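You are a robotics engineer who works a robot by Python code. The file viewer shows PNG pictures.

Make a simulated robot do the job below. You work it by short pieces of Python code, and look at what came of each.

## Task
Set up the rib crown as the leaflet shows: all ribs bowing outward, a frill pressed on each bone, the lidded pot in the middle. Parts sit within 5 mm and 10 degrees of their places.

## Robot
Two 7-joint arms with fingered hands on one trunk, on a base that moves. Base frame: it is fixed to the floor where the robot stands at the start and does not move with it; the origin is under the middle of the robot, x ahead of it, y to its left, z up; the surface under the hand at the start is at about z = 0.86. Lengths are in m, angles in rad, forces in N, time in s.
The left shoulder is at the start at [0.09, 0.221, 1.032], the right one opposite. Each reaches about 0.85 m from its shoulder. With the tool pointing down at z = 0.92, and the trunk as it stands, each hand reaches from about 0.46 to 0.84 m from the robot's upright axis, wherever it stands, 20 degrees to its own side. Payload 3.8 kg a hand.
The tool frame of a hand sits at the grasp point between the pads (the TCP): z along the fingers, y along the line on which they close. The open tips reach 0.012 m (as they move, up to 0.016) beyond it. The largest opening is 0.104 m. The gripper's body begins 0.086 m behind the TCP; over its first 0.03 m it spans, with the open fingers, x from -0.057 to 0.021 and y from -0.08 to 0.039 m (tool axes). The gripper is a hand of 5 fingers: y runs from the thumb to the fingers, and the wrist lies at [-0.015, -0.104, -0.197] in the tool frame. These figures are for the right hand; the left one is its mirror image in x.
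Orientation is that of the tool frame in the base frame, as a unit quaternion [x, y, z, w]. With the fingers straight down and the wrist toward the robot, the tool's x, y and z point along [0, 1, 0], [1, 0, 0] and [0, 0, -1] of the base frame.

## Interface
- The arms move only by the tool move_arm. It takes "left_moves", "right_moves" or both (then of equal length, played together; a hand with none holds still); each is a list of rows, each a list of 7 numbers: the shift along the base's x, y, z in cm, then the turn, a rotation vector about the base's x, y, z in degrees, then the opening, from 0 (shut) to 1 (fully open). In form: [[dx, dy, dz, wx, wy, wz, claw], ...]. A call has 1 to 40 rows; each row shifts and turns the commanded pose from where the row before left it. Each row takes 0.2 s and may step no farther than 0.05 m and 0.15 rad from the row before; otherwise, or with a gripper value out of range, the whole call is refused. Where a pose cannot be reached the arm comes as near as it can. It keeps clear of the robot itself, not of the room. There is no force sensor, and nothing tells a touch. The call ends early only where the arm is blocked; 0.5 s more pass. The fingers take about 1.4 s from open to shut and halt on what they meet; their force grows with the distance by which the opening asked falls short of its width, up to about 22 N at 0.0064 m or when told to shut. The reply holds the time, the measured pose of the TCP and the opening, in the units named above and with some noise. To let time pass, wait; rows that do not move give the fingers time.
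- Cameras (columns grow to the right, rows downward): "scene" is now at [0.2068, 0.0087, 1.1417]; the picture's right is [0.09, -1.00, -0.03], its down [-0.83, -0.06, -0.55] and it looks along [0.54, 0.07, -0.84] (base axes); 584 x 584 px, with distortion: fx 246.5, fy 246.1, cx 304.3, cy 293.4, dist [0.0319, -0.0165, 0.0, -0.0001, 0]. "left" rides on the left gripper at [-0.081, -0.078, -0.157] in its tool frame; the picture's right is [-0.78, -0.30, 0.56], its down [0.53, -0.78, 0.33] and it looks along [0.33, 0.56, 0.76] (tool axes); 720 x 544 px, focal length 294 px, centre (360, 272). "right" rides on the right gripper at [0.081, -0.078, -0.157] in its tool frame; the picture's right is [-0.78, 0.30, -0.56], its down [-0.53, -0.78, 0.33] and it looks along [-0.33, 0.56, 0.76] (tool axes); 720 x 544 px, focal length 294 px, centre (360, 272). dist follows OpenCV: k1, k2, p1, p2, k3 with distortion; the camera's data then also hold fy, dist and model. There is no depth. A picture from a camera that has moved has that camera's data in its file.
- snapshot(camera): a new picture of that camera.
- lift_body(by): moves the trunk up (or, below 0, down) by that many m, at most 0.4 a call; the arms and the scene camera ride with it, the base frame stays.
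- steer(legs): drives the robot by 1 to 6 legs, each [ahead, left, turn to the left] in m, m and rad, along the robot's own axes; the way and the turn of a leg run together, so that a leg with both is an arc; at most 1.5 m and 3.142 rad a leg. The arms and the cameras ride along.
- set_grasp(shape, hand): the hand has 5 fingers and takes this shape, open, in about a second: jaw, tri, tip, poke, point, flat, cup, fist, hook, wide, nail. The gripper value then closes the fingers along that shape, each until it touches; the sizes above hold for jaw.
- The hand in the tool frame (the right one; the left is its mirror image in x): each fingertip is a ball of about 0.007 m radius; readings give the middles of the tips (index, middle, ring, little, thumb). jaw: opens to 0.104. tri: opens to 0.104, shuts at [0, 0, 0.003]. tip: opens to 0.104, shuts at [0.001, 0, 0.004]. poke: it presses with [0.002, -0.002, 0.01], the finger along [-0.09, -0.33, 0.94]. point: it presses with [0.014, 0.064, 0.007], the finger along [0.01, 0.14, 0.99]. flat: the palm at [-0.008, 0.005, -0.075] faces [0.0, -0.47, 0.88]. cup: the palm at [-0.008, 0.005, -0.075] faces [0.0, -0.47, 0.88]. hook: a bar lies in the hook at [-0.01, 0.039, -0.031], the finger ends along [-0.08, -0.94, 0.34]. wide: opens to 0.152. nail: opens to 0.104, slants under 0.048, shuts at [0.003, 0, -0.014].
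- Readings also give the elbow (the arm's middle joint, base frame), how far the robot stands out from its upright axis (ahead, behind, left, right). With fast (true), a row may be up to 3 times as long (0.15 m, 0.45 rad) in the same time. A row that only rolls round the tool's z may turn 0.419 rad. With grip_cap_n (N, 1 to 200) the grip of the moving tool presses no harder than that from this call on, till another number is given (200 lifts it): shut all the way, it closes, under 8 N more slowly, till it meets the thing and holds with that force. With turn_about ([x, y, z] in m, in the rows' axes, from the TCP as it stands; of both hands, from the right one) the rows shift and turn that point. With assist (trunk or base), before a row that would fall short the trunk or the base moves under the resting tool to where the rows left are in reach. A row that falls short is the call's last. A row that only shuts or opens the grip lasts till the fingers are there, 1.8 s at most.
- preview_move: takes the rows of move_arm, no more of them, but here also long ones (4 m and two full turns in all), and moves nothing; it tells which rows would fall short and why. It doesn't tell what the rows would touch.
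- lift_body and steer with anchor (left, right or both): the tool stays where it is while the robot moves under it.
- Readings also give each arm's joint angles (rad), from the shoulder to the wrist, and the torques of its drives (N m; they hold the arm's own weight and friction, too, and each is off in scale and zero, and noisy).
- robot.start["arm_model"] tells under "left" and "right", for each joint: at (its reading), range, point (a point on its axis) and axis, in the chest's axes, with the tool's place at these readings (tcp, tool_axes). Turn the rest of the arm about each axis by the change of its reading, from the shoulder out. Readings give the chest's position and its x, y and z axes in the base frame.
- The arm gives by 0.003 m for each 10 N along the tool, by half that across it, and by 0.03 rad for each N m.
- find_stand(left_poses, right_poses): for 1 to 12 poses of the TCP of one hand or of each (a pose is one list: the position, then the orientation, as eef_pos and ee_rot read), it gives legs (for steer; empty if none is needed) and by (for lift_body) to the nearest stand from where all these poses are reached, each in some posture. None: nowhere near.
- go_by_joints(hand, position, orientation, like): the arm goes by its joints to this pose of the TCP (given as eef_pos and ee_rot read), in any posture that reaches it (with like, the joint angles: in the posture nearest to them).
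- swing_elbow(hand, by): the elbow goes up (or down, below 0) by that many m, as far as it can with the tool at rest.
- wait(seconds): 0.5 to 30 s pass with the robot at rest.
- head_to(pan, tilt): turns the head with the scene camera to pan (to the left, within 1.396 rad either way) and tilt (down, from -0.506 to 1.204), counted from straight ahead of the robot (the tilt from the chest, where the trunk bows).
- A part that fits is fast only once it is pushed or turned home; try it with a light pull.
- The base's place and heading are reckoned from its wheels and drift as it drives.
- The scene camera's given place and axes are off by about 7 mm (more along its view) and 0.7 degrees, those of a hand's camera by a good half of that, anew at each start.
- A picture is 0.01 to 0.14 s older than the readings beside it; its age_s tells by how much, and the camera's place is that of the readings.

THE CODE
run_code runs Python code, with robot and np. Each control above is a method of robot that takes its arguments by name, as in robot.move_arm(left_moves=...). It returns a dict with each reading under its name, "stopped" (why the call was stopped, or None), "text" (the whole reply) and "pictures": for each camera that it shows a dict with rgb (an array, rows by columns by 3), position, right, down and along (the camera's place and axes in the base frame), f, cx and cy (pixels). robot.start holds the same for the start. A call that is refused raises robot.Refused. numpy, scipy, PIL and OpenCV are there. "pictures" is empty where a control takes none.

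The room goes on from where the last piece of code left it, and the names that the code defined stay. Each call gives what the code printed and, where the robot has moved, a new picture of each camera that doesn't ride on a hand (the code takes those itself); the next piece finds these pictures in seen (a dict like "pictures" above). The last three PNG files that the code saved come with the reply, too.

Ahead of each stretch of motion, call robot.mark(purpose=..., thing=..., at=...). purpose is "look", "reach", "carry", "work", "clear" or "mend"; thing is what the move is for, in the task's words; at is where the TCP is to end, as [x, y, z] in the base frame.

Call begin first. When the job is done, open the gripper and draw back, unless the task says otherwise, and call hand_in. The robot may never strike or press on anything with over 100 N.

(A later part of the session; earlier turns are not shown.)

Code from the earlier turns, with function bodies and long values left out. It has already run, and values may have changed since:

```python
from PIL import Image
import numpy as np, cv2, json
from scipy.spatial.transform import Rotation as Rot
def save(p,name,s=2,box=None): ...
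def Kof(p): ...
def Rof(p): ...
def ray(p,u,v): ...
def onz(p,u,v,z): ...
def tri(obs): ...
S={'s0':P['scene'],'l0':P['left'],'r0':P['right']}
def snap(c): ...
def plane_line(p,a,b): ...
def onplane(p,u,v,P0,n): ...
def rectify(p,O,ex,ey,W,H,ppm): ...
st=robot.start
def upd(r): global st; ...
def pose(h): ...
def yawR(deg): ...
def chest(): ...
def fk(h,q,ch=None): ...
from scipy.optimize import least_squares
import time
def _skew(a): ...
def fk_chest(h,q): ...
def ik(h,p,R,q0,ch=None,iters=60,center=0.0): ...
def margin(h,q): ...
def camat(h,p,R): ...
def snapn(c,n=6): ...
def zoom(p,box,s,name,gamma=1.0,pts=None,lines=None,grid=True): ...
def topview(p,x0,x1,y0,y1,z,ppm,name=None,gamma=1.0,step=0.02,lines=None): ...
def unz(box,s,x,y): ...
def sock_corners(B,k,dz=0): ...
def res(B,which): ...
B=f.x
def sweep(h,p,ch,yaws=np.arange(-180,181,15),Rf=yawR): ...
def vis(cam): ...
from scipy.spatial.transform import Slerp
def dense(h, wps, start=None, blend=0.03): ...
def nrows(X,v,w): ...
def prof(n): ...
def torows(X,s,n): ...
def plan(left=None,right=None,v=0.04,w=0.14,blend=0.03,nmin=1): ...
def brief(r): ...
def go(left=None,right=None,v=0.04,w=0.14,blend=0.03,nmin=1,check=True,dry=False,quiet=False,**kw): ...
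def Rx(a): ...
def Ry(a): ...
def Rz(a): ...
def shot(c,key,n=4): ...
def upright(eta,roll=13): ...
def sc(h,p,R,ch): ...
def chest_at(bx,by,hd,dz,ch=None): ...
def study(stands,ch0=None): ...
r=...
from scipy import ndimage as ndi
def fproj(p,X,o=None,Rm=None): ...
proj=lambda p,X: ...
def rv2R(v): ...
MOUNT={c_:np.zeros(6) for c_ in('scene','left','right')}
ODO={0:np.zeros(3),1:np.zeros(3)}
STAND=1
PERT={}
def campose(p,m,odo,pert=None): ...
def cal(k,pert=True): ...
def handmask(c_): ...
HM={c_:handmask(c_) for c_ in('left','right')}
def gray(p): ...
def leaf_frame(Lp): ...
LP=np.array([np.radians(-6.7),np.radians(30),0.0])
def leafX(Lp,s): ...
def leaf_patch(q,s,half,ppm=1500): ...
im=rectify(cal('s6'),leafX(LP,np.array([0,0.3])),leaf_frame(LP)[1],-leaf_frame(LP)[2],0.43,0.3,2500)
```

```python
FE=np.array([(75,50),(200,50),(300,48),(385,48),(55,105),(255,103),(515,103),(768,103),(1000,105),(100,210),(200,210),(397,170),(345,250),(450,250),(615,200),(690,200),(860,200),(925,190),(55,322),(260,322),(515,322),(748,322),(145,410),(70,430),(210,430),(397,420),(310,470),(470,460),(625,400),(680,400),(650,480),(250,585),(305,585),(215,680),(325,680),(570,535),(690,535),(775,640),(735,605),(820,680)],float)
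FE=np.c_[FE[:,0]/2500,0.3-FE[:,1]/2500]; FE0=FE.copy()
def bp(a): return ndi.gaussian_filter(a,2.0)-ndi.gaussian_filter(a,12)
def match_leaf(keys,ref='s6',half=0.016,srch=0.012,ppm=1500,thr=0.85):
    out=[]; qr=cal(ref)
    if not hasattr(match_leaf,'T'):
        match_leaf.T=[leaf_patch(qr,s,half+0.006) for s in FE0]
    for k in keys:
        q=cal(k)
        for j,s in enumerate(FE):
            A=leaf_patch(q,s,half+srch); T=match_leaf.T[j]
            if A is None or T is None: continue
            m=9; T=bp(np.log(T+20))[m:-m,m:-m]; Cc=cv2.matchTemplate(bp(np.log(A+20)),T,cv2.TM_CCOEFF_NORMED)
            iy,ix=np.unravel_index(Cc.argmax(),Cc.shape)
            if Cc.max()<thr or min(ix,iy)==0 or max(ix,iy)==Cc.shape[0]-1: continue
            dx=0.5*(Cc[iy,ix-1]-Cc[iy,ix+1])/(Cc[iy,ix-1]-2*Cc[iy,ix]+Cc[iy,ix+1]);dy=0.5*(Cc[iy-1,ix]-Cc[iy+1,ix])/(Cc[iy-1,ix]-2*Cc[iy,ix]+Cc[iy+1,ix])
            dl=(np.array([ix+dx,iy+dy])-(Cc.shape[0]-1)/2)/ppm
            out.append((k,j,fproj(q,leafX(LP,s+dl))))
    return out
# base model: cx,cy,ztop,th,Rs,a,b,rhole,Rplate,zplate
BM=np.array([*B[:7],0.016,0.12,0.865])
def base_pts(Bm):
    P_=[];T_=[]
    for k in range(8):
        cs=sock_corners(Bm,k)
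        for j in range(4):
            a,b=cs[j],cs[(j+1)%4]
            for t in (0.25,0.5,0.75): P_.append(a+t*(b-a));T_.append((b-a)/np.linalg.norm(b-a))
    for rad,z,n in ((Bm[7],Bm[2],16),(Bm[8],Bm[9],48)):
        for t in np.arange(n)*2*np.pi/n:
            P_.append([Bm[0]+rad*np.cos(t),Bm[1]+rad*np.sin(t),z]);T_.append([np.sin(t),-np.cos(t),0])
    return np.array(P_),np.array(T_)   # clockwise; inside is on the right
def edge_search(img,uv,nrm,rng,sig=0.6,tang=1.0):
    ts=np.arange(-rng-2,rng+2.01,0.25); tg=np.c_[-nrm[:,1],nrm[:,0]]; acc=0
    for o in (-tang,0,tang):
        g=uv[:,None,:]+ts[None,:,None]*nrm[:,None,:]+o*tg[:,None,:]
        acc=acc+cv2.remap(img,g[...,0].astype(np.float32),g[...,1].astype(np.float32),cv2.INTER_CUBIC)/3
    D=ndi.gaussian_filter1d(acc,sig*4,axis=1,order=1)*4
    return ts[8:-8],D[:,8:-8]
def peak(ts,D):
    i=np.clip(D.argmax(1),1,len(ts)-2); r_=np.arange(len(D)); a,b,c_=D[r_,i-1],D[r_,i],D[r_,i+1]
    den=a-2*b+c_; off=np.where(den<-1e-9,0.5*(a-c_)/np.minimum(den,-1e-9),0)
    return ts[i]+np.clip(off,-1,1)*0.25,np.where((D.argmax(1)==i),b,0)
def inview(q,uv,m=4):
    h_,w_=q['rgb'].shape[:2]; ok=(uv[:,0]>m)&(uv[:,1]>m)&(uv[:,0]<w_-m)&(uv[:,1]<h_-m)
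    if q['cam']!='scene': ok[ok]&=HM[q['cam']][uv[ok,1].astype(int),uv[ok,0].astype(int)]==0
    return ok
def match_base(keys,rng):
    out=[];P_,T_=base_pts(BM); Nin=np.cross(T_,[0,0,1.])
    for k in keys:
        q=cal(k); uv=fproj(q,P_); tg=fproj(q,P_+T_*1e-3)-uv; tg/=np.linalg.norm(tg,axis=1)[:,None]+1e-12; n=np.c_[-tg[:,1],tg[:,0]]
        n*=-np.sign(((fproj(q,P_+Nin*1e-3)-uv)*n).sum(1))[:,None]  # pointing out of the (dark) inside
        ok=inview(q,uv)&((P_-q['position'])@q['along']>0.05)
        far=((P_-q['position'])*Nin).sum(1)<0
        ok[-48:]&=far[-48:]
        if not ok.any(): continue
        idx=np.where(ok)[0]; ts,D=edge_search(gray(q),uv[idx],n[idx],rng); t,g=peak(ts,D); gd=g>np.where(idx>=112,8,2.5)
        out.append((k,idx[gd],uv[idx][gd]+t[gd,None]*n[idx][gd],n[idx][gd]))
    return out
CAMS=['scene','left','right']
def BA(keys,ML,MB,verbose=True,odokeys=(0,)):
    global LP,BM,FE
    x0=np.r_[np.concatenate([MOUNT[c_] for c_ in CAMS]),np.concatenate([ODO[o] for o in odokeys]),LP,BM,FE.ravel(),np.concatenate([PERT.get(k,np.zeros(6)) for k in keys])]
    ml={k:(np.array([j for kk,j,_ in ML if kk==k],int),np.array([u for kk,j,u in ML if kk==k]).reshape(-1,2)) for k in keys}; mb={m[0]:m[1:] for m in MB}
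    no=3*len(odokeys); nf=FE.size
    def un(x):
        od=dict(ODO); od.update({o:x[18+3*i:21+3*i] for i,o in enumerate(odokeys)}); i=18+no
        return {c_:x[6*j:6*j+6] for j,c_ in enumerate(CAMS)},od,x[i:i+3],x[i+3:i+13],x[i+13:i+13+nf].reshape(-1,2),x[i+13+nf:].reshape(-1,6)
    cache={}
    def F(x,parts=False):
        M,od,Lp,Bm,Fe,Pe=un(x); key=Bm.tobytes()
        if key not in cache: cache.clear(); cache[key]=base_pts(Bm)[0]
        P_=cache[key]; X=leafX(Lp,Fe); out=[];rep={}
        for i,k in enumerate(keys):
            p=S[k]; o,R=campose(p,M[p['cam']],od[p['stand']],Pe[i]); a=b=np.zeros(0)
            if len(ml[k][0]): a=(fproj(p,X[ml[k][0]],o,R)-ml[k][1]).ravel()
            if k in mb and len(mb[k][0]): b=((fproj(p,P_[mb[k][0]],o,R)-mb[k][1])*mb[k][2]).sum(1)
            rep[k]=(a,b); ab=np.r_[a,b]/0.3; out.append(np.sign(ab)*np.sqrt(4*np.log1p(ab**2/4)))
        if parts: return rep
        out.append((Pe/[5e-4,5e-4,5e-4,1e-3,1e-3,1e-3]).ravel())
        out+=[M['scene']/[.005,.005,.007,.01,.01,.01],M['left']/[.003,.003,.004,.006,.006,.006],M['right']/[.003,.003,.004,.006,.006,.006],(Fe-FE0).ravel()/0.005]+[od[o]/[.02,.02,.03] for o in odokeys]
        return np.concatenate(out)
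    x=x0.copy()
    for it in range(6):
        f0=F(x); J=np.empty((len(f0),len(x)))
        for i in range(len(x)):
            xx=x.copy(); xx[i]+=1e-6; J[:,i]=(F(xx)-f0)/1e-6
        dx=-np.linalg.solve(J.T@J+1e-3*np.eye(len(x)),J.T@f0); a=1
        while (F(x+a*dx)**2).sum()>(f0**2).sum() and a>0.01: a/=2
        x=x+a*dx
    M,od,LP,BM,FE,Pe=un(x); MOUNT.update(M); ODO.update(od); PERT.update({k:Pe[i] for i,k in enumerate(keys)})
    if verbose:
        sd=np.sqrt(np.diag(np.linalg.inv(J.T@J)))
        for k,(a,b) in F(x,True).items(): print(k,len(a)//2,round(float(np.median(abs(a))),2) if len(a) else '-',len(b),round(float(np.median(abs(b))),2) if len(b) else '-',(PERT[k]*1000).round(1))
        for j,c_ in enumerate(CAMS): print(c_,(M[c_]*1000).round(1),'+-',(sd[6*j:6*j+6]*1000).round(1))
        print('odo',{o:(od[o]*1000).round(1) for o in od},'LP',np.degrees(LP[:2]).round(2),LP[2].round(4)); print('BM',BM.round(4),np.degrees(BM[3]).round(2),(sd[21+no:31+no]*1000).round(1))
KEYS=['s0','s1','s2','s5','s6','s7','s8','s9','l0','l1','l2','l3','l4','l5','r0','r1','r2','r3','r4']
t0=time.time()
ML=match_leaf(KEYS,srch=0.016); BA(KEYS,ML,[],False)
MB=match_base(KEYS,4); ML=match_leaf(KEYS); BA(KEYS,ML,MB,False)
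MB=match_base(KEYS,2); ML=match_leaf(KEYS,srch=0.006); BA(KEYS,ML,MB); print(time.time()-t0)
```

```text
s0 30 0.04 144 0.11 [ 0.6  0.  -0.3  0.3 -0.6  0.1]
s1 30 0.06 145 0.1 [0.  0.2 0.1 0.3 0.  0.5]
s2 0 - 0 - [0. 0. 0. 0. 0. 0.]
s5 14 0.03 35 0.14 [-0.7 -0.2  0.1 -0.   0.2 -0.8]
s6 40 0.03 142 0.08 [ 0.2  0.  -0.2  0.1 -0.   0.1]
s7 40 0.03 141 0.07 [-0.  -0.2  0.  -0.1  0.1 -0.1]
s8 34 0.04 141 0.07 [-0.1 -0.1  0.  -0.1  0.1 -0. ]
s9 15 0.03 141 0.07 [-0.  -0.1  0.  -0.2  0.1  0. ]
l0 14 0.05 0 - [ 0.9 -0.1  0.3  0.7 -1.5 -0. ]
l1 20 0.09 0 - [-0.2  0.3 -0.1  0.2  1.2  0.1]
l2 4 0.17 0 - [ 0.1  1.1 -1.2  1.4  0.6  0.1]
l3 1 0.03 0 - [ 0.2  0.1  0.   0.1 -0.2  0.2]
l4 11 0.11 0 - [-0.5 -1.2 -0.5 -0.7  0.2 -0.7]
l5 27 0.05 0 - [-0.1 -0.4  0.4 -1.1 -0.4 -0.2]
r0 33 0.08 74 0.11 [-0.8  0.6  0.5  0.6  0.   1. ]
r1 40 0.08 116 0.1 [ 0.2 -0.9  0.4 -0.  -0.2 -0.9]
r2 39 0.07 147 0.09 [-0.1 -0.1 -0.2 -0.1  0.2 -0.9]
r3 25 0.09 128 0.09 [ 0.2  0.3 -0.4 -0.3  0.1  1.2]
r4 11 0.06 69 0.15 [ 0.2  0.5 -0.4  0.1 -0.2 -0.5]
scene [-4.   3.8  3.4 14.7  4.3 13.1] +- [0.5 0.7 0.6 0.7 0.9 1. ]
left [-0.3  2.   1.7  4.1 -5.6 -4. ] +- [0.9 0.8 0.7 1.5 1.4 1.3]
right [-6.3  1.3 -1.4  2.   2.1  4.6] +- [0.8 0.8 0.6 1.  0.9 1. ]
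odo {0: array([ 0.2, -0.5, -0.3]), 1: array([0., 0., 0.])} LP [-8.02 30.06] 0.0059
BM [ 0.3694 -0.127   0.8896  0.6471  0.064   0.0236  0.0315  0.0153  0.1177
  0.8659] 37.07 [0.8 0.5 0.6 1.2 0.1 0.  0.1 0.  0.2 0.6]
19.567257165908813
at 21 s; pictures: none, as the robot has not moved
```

```python
def circ(c_,r_,n=48,R=None):
    t=np.linspace(0,2*np.pi,n+1); X=np.c_[np.cos(t),np.sin(t),0*t]*r_
    return np.array(c_)+(X if R is None else X@R.T)
def tips(h,s=None):
    s=s or st; return np.array(s[h+'_eef_pos'])+Rot.from_quat(s[h+'_ee_rot']).apply(s[h+'_fingertips'])
def ball(q,c_,r_=0.007):
    v=c_-q['position']; v=v/np.linalg.norm(v); a=np.cross(v,[0.1,0.2,1]); a/=np.linalg.norm(a); return circ(c_,r_,24,np.array([a,np.cross(v,a),v]).T)
def panel(items,name,size=420,gamma=0.7,cols=3):
    ims=[]
    for q,ctr,rad,curves in items:
        uv=fproj(q,ctr); hw=max(8,int(rad*q['f']/max((ctr-q['position'])@q['along'],0.05))); x0,y0=int(round(uv[0]-hw)),int(round(uv[1]-hw))
        L=[(fproj(q,c_[0]),c_[1]) if isinstance(c_,tuple) else fproj(q,c_) for c_ in curves]
        im=zoom(q,(x0,y0,x0+2*hw,y0+2*hw),size/(2*hw),None,gamma,lines=L,grid=False); ims.append(cv2.resize(im,(size,size)) if im.shape[:2]!=(size,size) else im)
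    cols=min(cols,len(ims))
    while len(ims)%cols: ims.append(np.zeros_like(ims[0]))
    Image.fromarray(np.vstack([np.hstack(ims[i:i+cols]) for i in range(0,len(ims),cols)])).save(name)
def fit_curves(fn,x0,keys,rngs=(4,2,1.5),sign=0,prior=None,thr=4,imgf=gray,ret=False):
    # fn(x,q)->list of 3D polylines (points); edges found along the projected normal
    x=np.array(x0,float); qs=[cal(k) if isinstance(k,str) else k for k in keys]
    for rng in rngs:
        obs=[]
        for q in qs:
            Ls=fn(x,q); uv=[fproj(q,L) for L in Ls]; tg=np.vstack([np.gradient(u,axis=0) for u in uv]); uv=np.vstack(uv); tg/=np.linalg.norm(tg,axis=1)[:,None]+1e-9; n=np.c_[-tg[:,1],tg[:,0]]
            h_,w_=q['rgb'].shape[:2]; idx=np.where((uv[:,0]>3)&(uv[:,1]>3)&(uv[:,0]<w_-4)&(uv[:,1]<h_-4))[0]
            if len(idx)==0: obs.append((idx,uv[idx],n[idx])); continue
            ts,D=edge_search(imgf(q),uv[idx],n[idx],rng); D=np.abs(D) if sign==0 else D*sign
            t,g=peak(ts,D*np.exp(-0.5*(ts/(1.5*rng))**2)); gd=g>thr; obs.append((idx[gd],uv[idx][gd]+t[gd,None]*n[idx][gd],n[idx][gd]))
        def F(x,parts=False):
            o=[((fproj(q,np.vstack(fn(x,q))[i])-u)*n).sum(1) for q,(i,u,n) in zip(qs,obs)]
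            if parts: return o
            return np.concatenate(o+([0.4*(x-x0)/prior] if prior is not None else []))
        x=least_squares(F,x,loss='cauchy',f_scale=0.4,x_scale=prior if prior is not None else 1e-3).x
    info=[(len(o),round(float(np.median(abs(o))),2) if len(o) else None) for o in F(x,True)]
    return x,info
fn=lambda x,q:[circ(x[:3],x[3])]
print(tri([(cal('s0'),292,241.3),(cal('s1'),59.5,309),(cal('s2'),540,332.5),(cal('r4'),323,332),(cal('r3'),179,259)]))
x,info=fit_curves(fn,[0.404,0.051,0.942,0.028],['s0','s1','s2','r3','r4','l5','s6','s7']); print(x.round(4),info); POST=x
def cyl(q,a,b,r_):
    a=np.array(a,float);b=np.array(b,float);ax=(b-a)/np.linalg.norm(b-a); v=q['position']-a; v-=ax*(v@ax); D=np.linalg.norm(v); v/=D; w=np.cross(ax,v); cs=r_/D; sn=np.sqrt(1-cs*cs)
    t=np.linspace(0,1,8)[:,None]; return [a+t*(b-a)+r_*(cs*v+sn*w),b+t*(a-b)+r_*(cs*v-sn*w)]
def postc(q): return [circ(POST[:3],POST[3]),circ(POST[:3]-[0,0,0.014],POST[3]),circ([*POST[:2],0.86],0.0135)]+cyl(q,[*POST[:2],0.86],[*POST[:2],0.92],0.0135)
panel([(cal(k),POST[:3]-[0,0,0.03],0.06,postc(cal(k))) for k in ['s0','s1','s2','r3','r4','l5']],'a.png')
panel([(cal(k),np.array(S[k]['st'][h+'_eef_pos']),0.075,[ball(cal(k),t) for t in tips(h,S[k]['st'])[[0,1,4]]]) for k,h in [('r4','right'),('s9','right'),('l6','right'),('l6','left'),('s7','left'),('s4','left')]],'b.png',gamma=0.6)
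```

```text
(array([0.40979238, 0.04837189, 0.93653819]), [array([0.1, 0.8]), array([-0.8, -1. ]), array([-0.6,  0.2]), array([0.5, 0.1]), array([-0. ,  0.1])])
[0.4107 0.0497 0.9351 0.0269] [(47, 0.37), (40, 0.43), (41, 0.43), (45, 0.39), (41, 0.61), (31, 0.47), (47, 0.29), (49, 0.27)]
at 21 s; pictures: a.png, b.png
```

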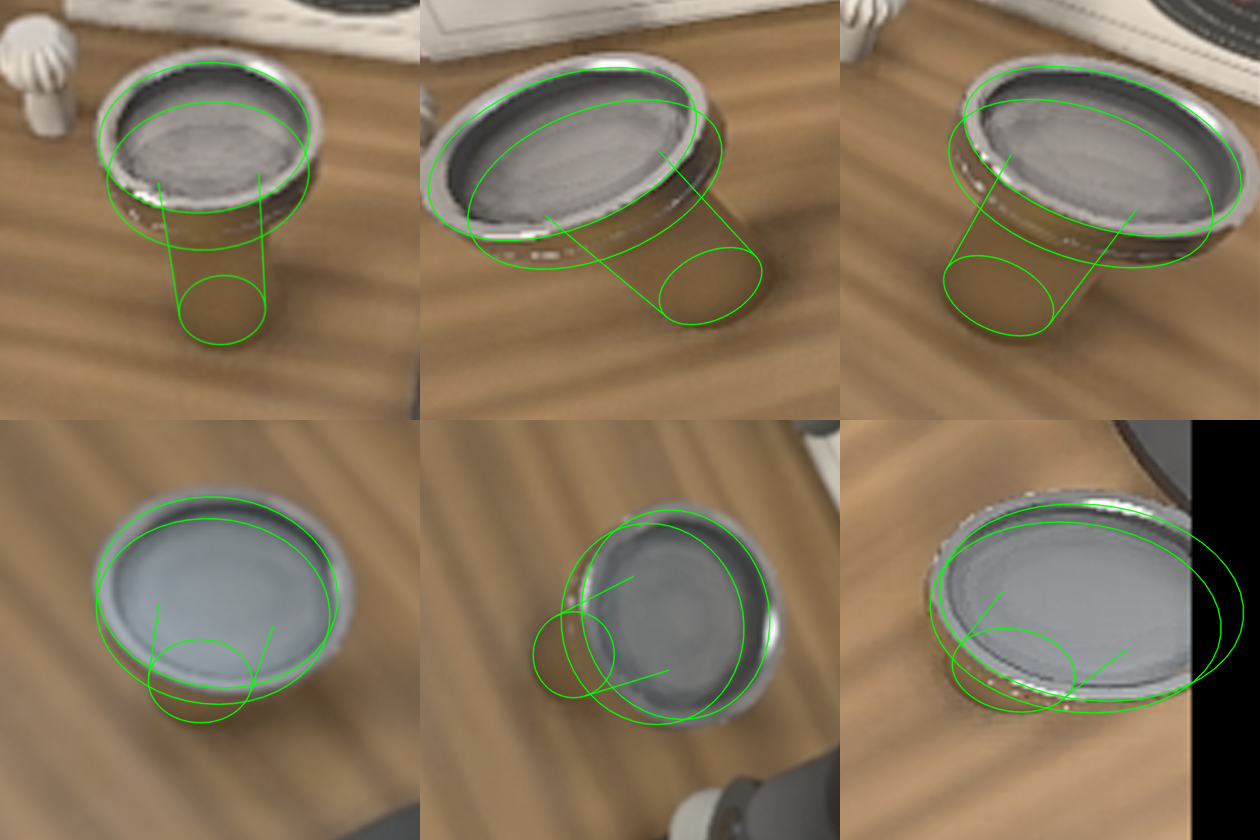

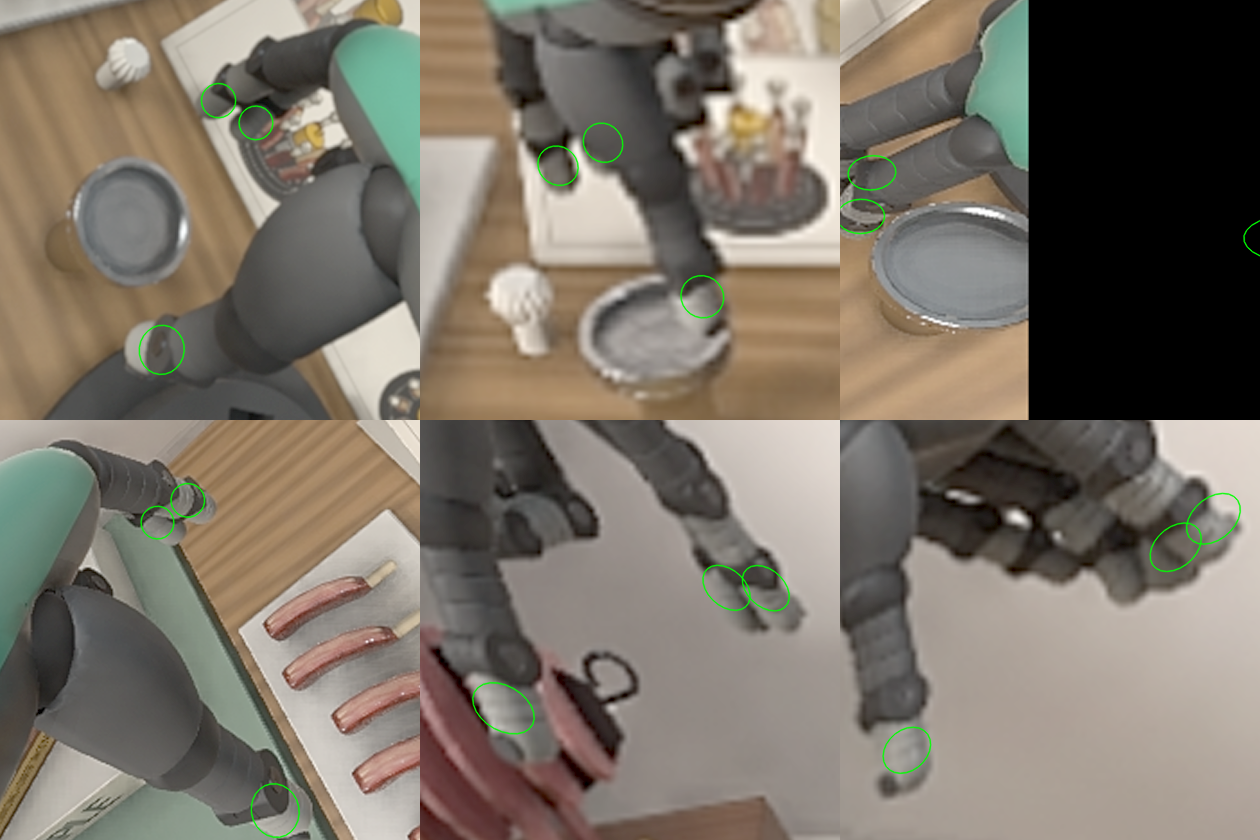

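```python
def chroma(q):
    a=q['rgb'].astype(np.float32); return 200*(a[...,0]-a[...,2])/(a.sum(2)+30)
x,info=fit_curves(lambda x,q:[circ(x[:3],x[3])],[0.4095,0.0485,0.937,0.029],['s0','s1','s2','r3','r4','l5','s6','s7'],rngs=(2.5,1.5,1.5),imgf=chroma,thr=3); print(x.round(4),info); POST=x
def postc(q): return [circ(POST[:3],POST[3]),circ(POST[:3]-[0,0,0.012],POST[3]),circ([*POST[:2],0.859],0.0135)]+cyl(q,[*POST[:2],0.859],[*POST[:2],0.92],0.0135)
panel([(cal(k),POST[:3]-[0,0,0.03],0.06,postc(cal(k))) for k in ['s0','s1','s2','r3','r4','s7']],'a.png',gamma=0.9)
# table height from the table's near edge and tray corners
print('tray',tri([(cal('l1'),693/1.5,474/1.5),(cal('l2'),1099/2,960/2),(cal('l0'),932/2,481/2),(cal('l5'),693/1.5,387/1.5),(cal('r4'),745/2,393/2)]))
print('plate',tri([(cal('l1'),665/1.5,379/1.5),(cal('l2'),944/2,735/2),(cal('l5'),666/1.5,315/1.5)]))
print('table corner',tri([(cal('s6'),86/2,851/2),(cal('s5'),256.5,393),(cal('s2'),225.5,331),(cal('s7'),98/2,742/2)]))
```

```text
[0.4118 0.0486 0.9371 0.0293] [(49, 0.11), (47, 0.11), (42, 0.16), (49, 0.17), (49, 0.18), (34, 0.36), (49, 0.14), (49, 0.16)]
tray (array([0.6416257 , 0.14934923, 0.8627887 ]), [array([ 0.4, -0.2]), array([1. , 1.1]), array([-0.5, -0.1]), array([-0.7, -0.6]), array([-0.7,  0.6])])
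plate (array([0.74053701, 0.09916202, 0.85502449]), [array([ 0.1, -0.2]), array([0. , 0.7]), array([-0.1, -0.2])])
table corner (array([0.24022649, 0.40984752, 0.85263581]), [array([0.1, 0.4]), array([-0. , -0.6]), array([0.3, 1.7]), array([-1., -1.])])
at 21 s; pictures: a.png
```

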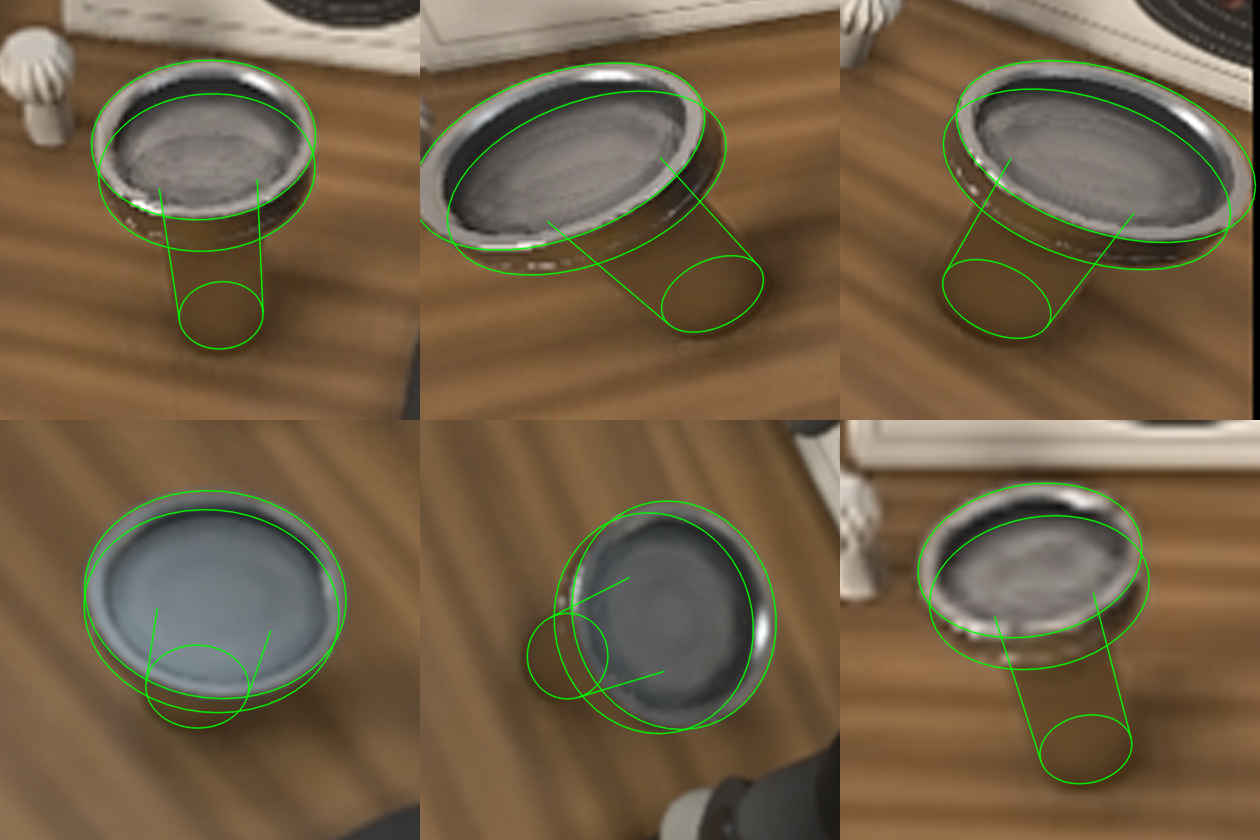

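```python
print(robot.preview_move(right_moves=[[0,0,0,0,0,0,0.78]])['text']); print(tips('right').round(4))
ZT=0.857
go(right=[([0.4118,0.0486,0.965],yawR(28),0.76),([0.4118,0.0486,0.9345],yawR(28),0.74)],v=0.025)
print(st['right_fingertips'])
shot('right','r5'); shot('scene','s10'); shot('left','l7')
def tipc(q,h,s=None): return [(ball(q,t),(255,255,0)) for t in tips(h,s)[[0,1,4]]]
panel([(cal(k),POST[:3],0.065,postc(cal(k))+tipc(cal(k),'right')) for k in ['r5','s10','l7']],'a.png',gamma=0.7)
```

```text
every row is in reach
right fingertips at the last pose, as now bent (base frame): [[0.443, 0.075, 0.994], [0.451, 0.06, 0.995], [0.41, 0.019, 1.054], [0.415, 0.009, 1.061], [0.362, 0.022, 0.996]]
[[0.4435 0.0731 0.9912]
 [0.452  0.0566 0.9936]
 [0.4107 0.0175 1.0521]
 [0.4152 0.0073 1.059 ]
 [0.3629 0.0204 0.9939]]
right n 3 err mm [0.5 1.6 0.2] deg [-0.04 -0.51  0.15] w 0.0781 q [1.428, 0.297, -1.494, 1.595, -2.279, 1.134, -2.267]
[[0.009, 0.0451, 0.0037], [-0.0089, 0.0448, 0.0044], [-0.0247, -0.007, -0.0559], [-0.0375, -0.0077, -0.0617], [0.0004, -0.0461, 0.0029]]
Traceback (most recent call last):
  File "code30", line 8, in <module>
    panel([(cal(k),POST[:3],0.065,postc(cal(k))+tipc(cal(k),'right')) for k in ['r5','s10','l7']],'a.png',gamma=0.7)
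            ~~~^^^
  File "code26", line 22, in cal
    o,R=campose(p,MOUNT[p['cam']],ODO[p['stand']],PERT.get(k) if pert and isinstance(k,str) else None)
                                      ~^^^^^^^^^
KeyError: 'stand'
at 22 s; pictures: scene
```

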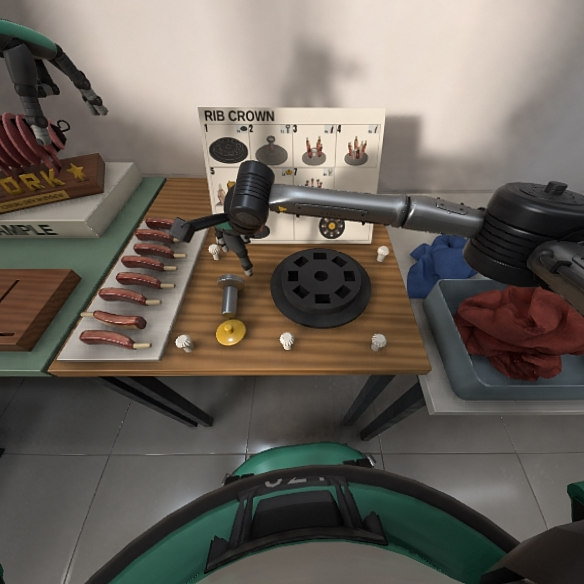

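```python
def shot(c,key,n=4):
    p=snapn(c,n); p['cam']=c; p['stand']=STAND; p['st']={k:v for k,v in st.items() if k not in('pictures','text','arm_model')}; S[key]=p; return p
for k in ('r5','s10','l7'): S[k]['stand']=1
shot('right','r5b'); shot('scene','s10b')
def tipc(q,h,s=None): return [(ball(q,t),(255,255,0)) for t in tips(h,s)[[0,1,4]]]
panel([(cal(k),POST[:3],0.075,postc(cal(k))+tipc(cal(k),'right')) for k in ['r5','s10','l7','r5b']],'a.png',gamma=0.6,size=620,cols=2)
save(S['r5b'],'b.png',2)
zoom(S['s10b'],(150,190,300,360),7,'c.png',0.7)
```

```text
at 22 s; pictures: a.png, b.png, c.png
```

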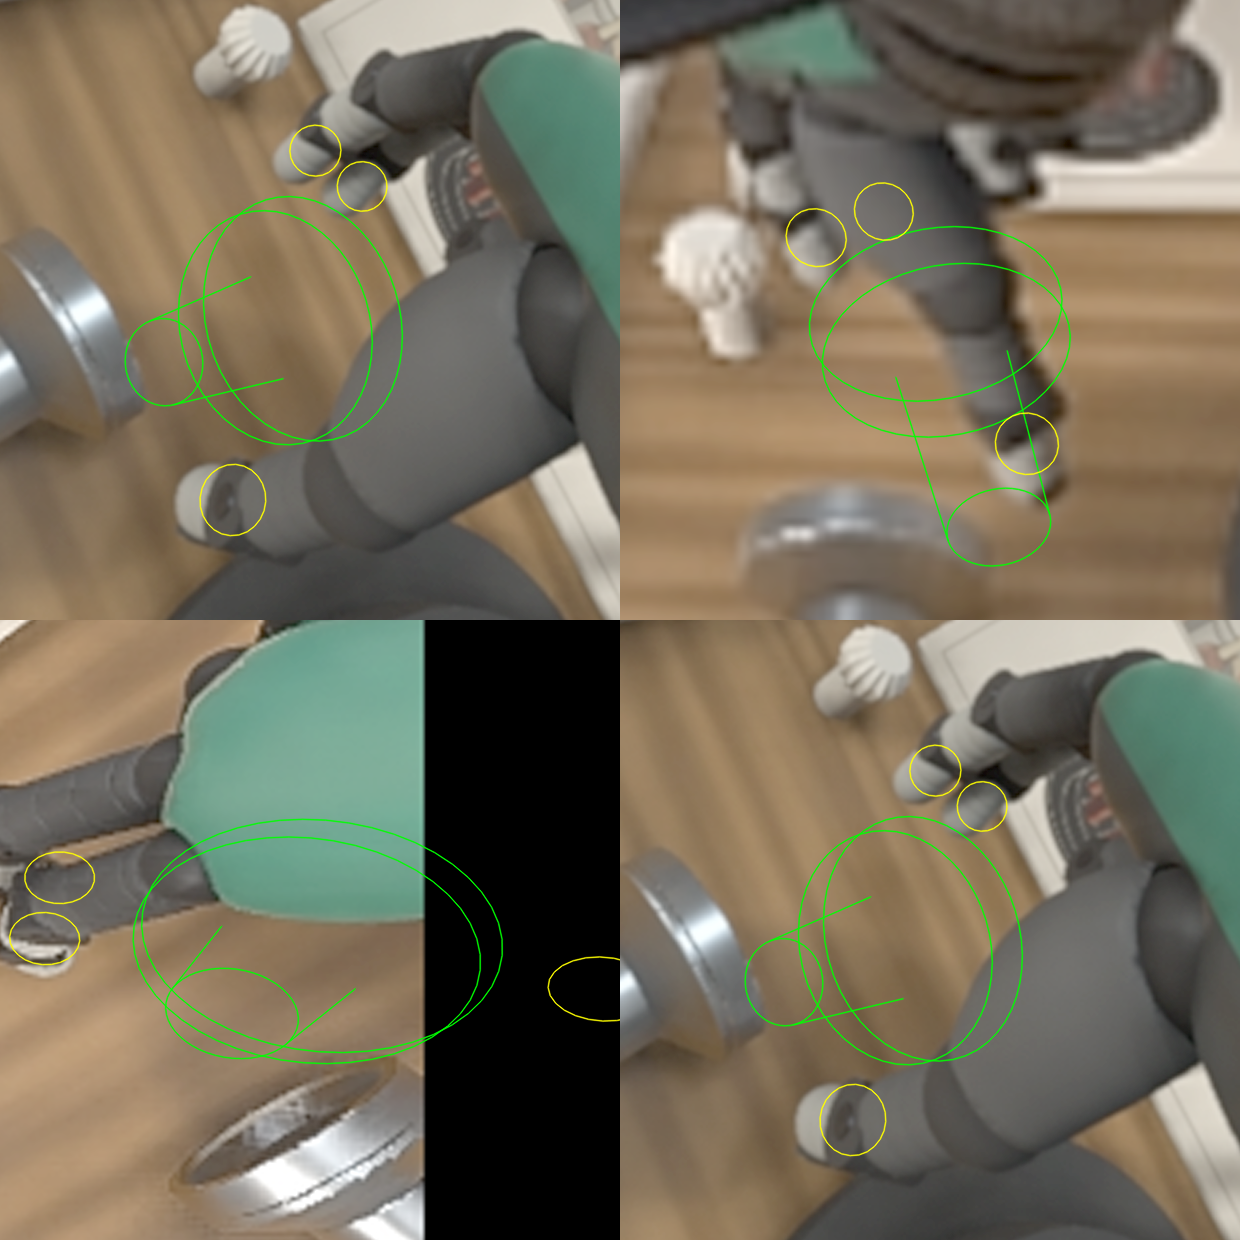

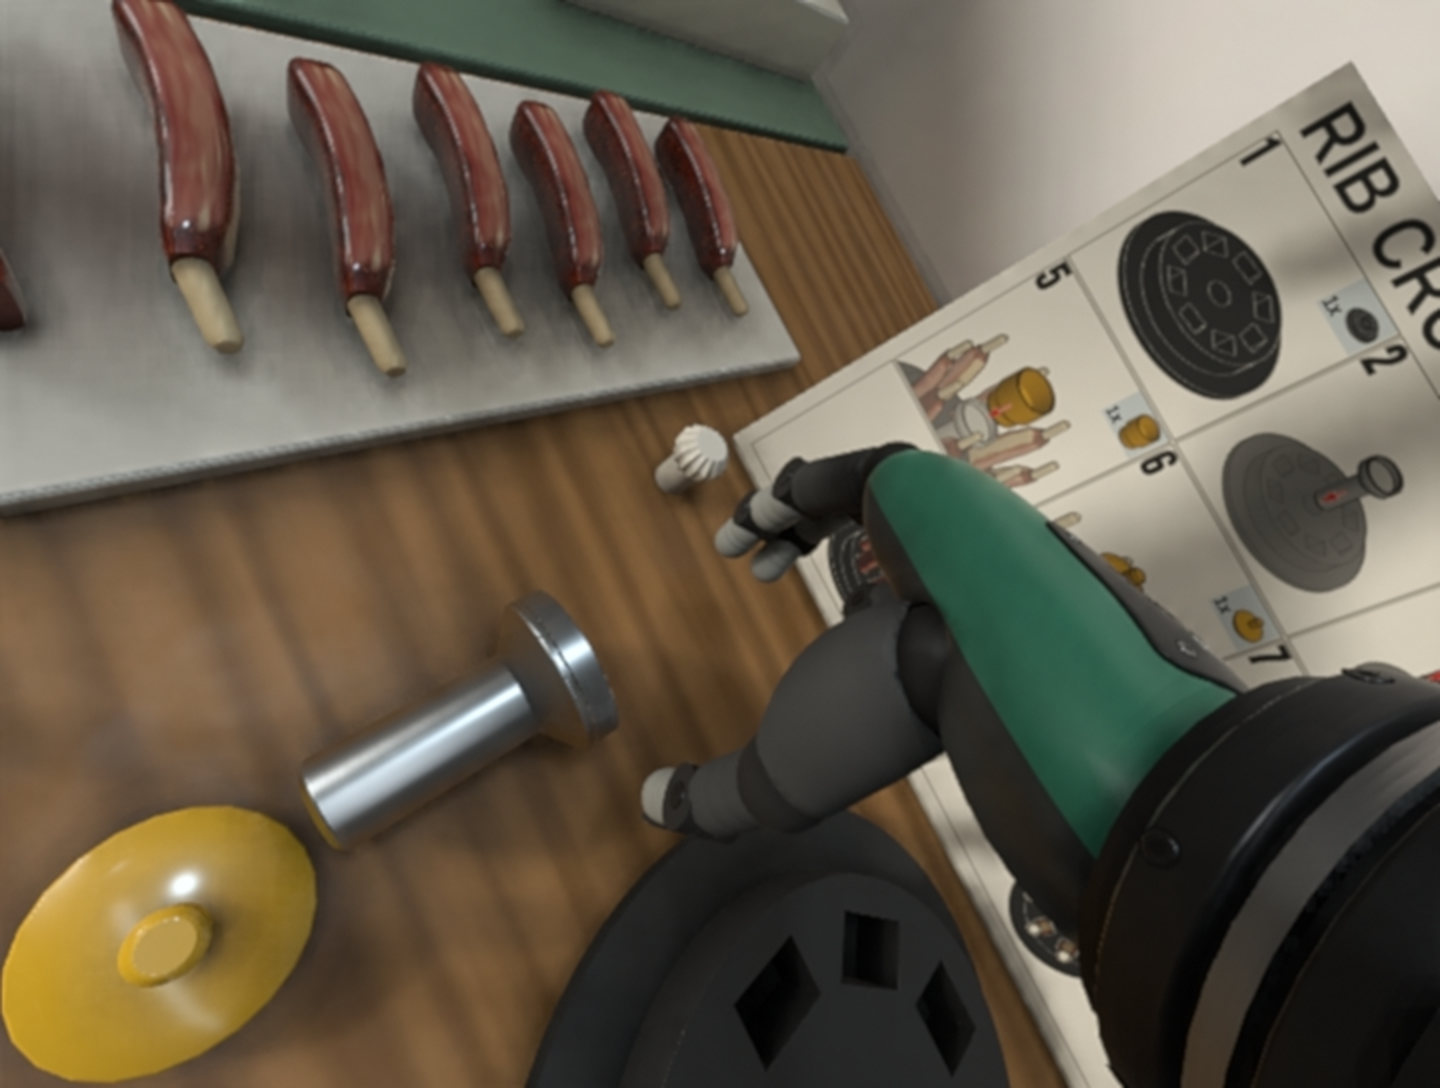

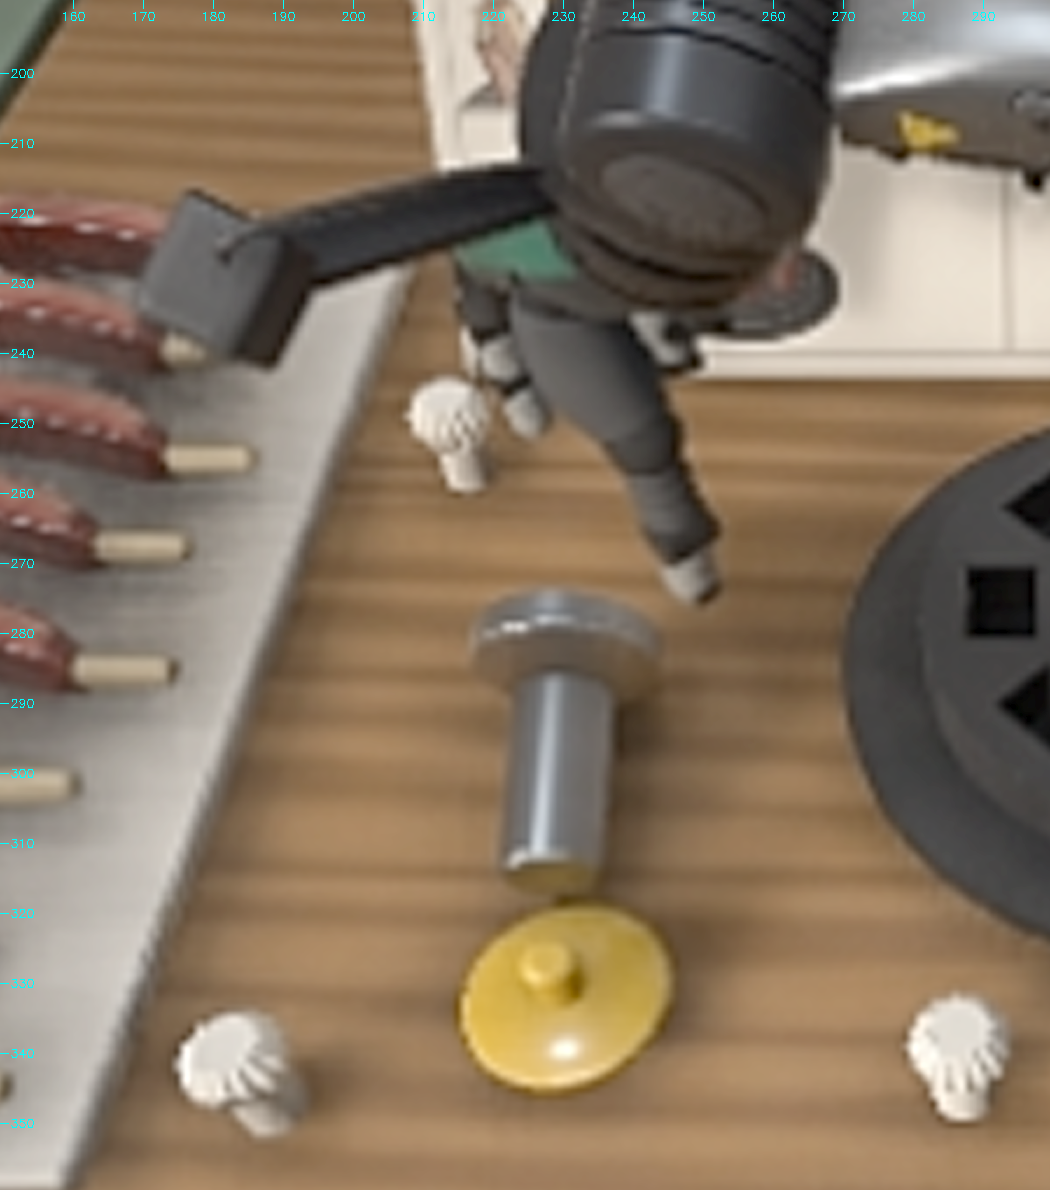

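```python
def intool(h,X,s=None):
    s=s or st; return Rot.from_quat(s[h+'_ee_rot']).inv().apply(np.array(X)-s[h+'_eef_pos'])
r5,s10,l7=cal('r5b'),cal('s10b'),cal('l7')
for n,o in dict(index=[(r5,732/2,540/2),(s10,224.8,248.6)],thumb=[(r5,664/2,797/2),(s10,248,271.8)]).items():
    X,e_=tri(o); print(n,intool('right',X).round(4),e_)
print(st['right_fingertips'])
def axisv(az,el): return np.array([np.cos(el)*np.cos(az),np.cos(el)*np.sin(az),np.sin(el)])
def frame(ax):
    a=np.cross(ax,[0.013,1,0.02]) if abs(ax[1])<0.9 else np.cross(ax,[1,0,0]); a/=np.linalg.norm(a); return np.array([a,np.cross(ax,a),ax]).T
def post_curves(foot,ax,q,rs=0.0135,full=True):
    Rm=frame(ax); L=cyl(q,foot+ax*0.004,foot+ax*0.05,rs)
    return L+[circ(foot,rs,24,Rm),circ(foot+ax*0.080,0.029,48,Rm)]+([circ(foot+ax*0.068,0.029,48,Rm)] if full else [])
Xf,e_=tri([(r5,322/2,806/2),(s10,228.5,314.5)]); print(Xf,e_)
x0=[*Xf,np.radians(-3),np.radians(12),0.0135]
x,info=fit_curves(lambda x,q:post_curves(x[:3],axisv(x[3],x[4]),q,x[5],False),x0,[r5,s10,l7],rngs=(5,3,2,1.5),imgf=chroma,thr=3,prior=np.array([.005,.005,.003,.1,.05,.001])); print(x.round(4),np.degrees(x[3:5]),info); PL=x
panel([(q,PL[:3]+axisv(*PL[3:5])*0.04,0.075,post_curves(PL[:3],axisv(*PL[3:5]),q,PL[5])) for q in (r5,s10,l7)],'a.png',gamma=0.8)
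zoom(S['s7'],(0,40,120,160),9,'b.png',0.6)
zoom(S['l7'],(590,170,720,340),7,'c.png',0.6)
```

```text
index [0.0127 0.0385 0.0032] [array([ 0.5, -0.1]), array([-0. ,  0.1])]
thumb [ 0.0031 -0.0483  0.0077] [array([0.5, 0. ]), array([-0.1,  0.1])]
[[0.009, 0.0451, 0.0037], [-0.0089, 0.0448, 0.0044], [-0.0247, -0.007, -0.0559], [-0.0375, -0.0077, -0.0617], [0.0004, -0.0461, 0.0029]]
[0.30629217 0.08146251 0.86853542] [array([0.8, 0.4]), array([-0.2,  0.1])]
[ 0.3083  0.0817  0.8686 -0.0775  0.1771  0.0119] [-4.43923631 10.14761227] [(55, 0.35), (68, 0.6), (49, 0.19)]
at 22 s; pictures: a.png, b.png, c.png
```

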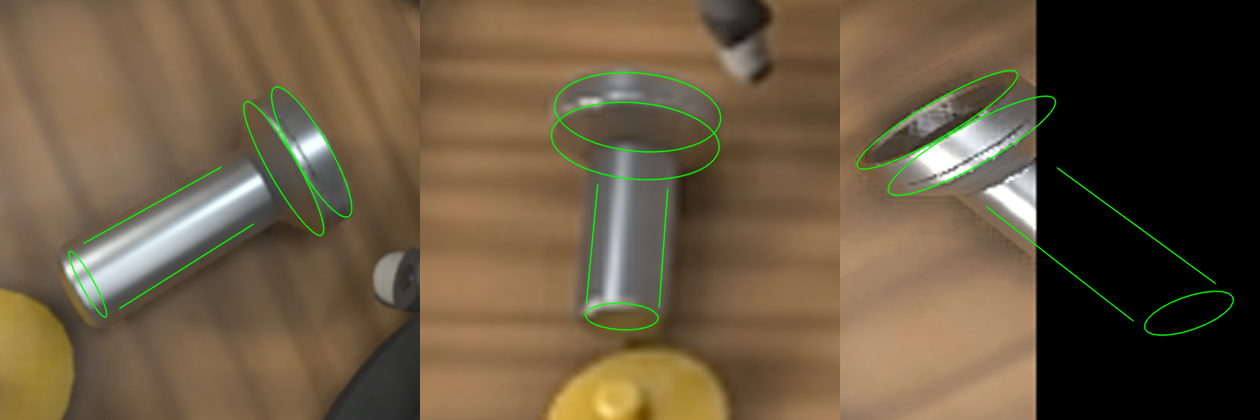

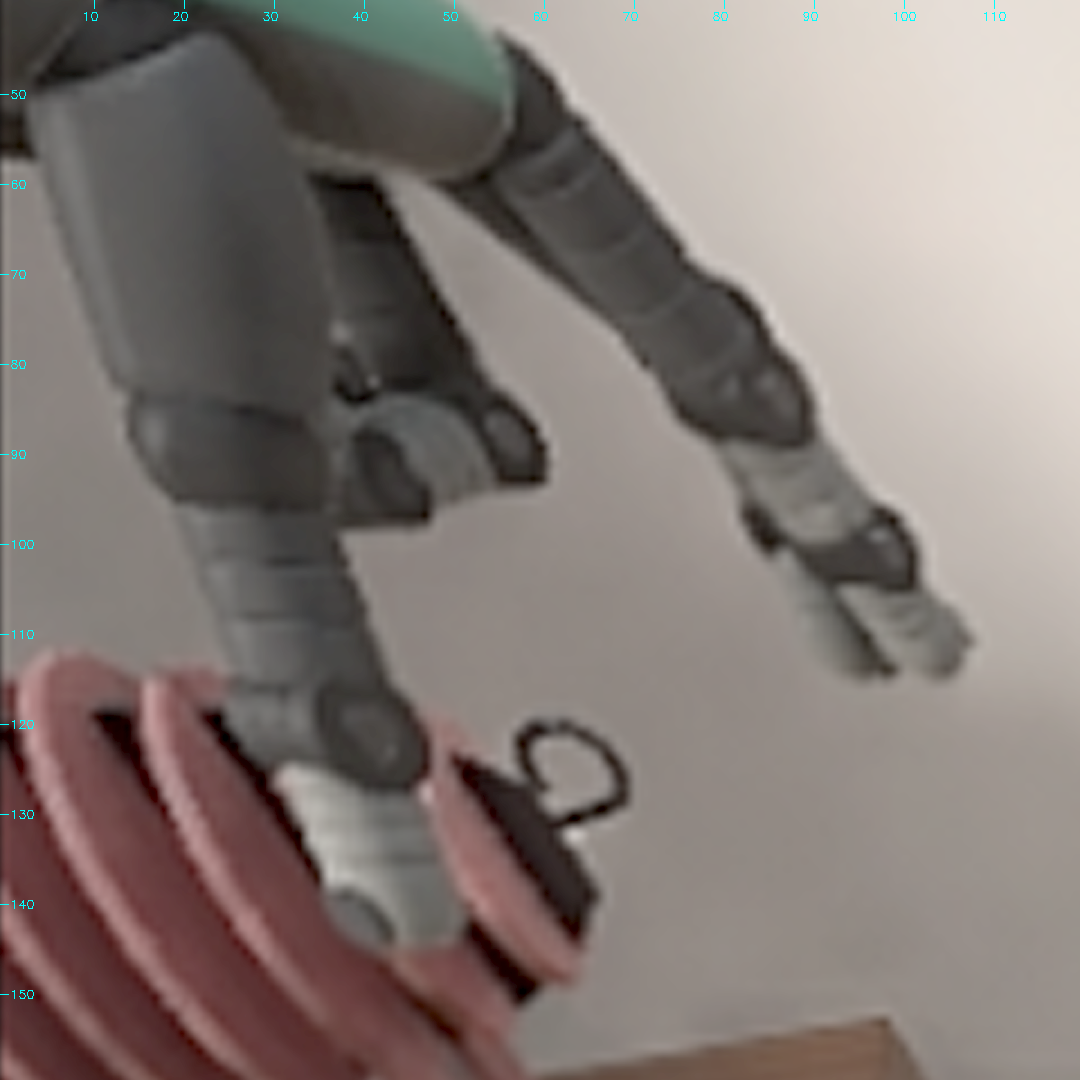

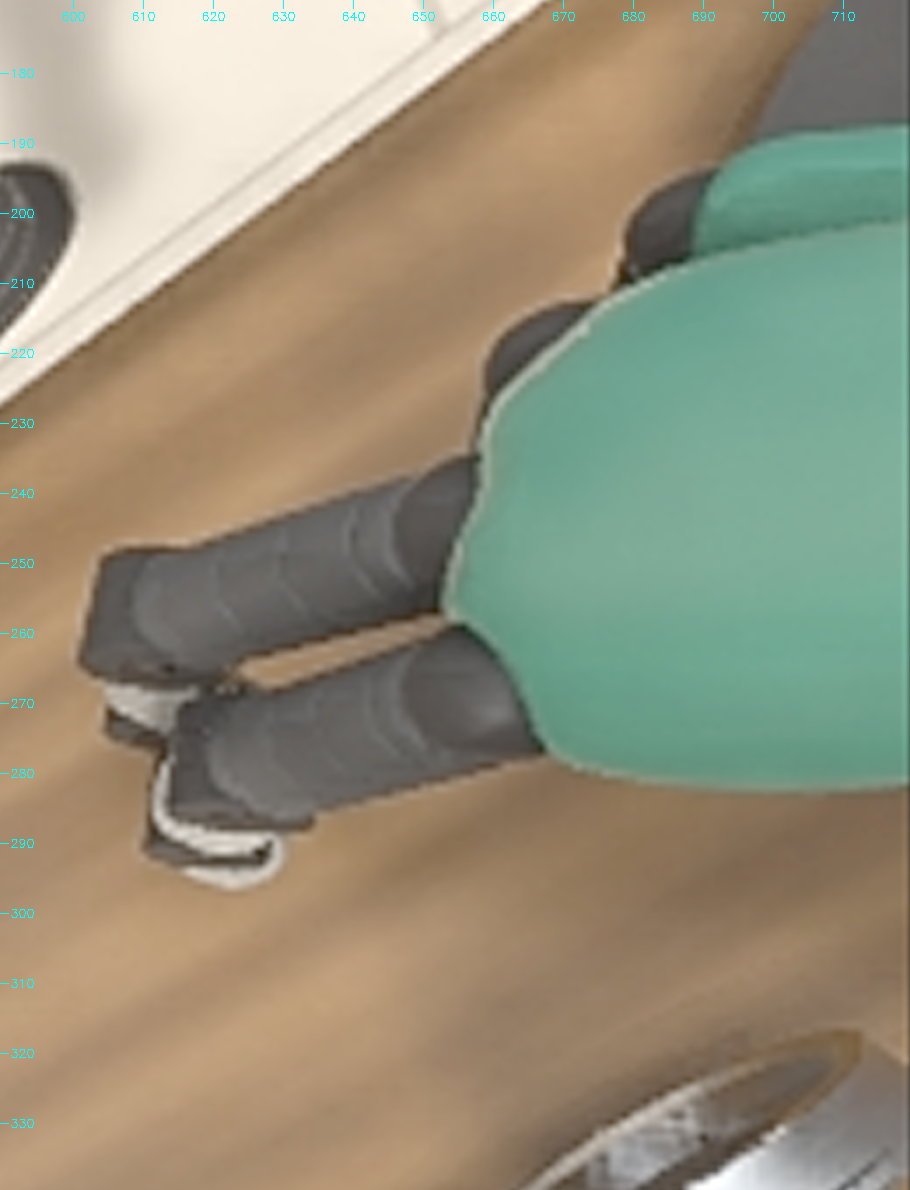

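```python
X,e_=tri([(r5,732/2,540/2),(s10,224.8,248.6),(l7,624.5,290.5)]); print(intool('right',X).round(4),e_)
X,e_=tri([(r5,732/2,540/2),(l7,624.5,290.5)]); print(intool('right',X).round(4),e_)
def tooltoW(h,X,s=None):
    s=s or st; return np.array(s[h+'_eef_pos'])+Rot.from_quat(s[h+'_ee_rot']).apply(X)
# left hand, fully open: left camera + scene
l5_,s7_,s6_,s5_=cal('l5'),cal('s7'),cal('s6'),cal('s5')
zoom(S['l5'],(320,220,390,290),12,'a.png',0.6); zoom(S['r5b'],(340,230,410,300),12,'b.png',0.6)
PL[5]=0.0135
ax=axisv(*PL[3:5]); G=PL[:3]+ax*0.028; print(G,ax)
def Rtool(z,y):
    z=np.array(z,float);z/=np.linalg.norm(z);y=np.array(y,float);y-=z*(y@z);y/=np.linalg.norm(y); return Rot.from_matrix(np.array([np.cross(y,z),y,z]).T)
Rg=Rtool([0,0,-1],np.cross([0,0,1],ax))
q=np.array(st['left_joint angles'])
for a in np.linspace(0,1,7):
    p=pose('left')[0]*(1-a)+a*(G+[0,0,0.1]); R=Slerp([0,1],Rot.concatenate([pose('left')[1],Rg]))(a); q,er=ik('left',p,R,q,center=0.1,iters=30); print(round(er,4),q.round(2))
q,er=ik('left',G,Rg,q,center=0.1); print(er,q.round(2))
```

```text
[0.0113 0.0426 0.0075] [array([ 0.2, -1.4]), array([0.2, 0.3]), array([ 0.5, -0.2])]
[0.0107 0.0427 0.0092] [array([-0.5, -0.3]), array([ 0.2, -0.3])]
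[0.33579995 0.07952193 0.87354588] [ 0.98140402 -0.07619101  0.17618478]
0.0 [ 1.42  0.79 -0.64  1.39  1.12 -1.62  0.1 ]
0.0 [ 1.36  0.87 -0.77  1.67  1.01 -1.63  0.58]
0.0 [ 1.4   0.89 -0.94  1.84  0.91 -1.73  1.03]
0.0 [ 1.51  0.84 -1.19  1.92  0.9  -1.87  1.49]
0.0 [ 1.78  0.75 -1.6   1.92  1.1  -1.9   2.  ]
0.0 [ 1.94  0.57 -1.87  1.86  1.36 -1.88  2.44]
0.0 [ 1.99  0.38 -2.01  1.77  1.62 -1.83  2.81]
1.115285828866487e-09 [ 1.78  0.33 -2.08  1.69  1.45 -1.72  2.86]
at 22 s; pictures: a.png, b.png
```

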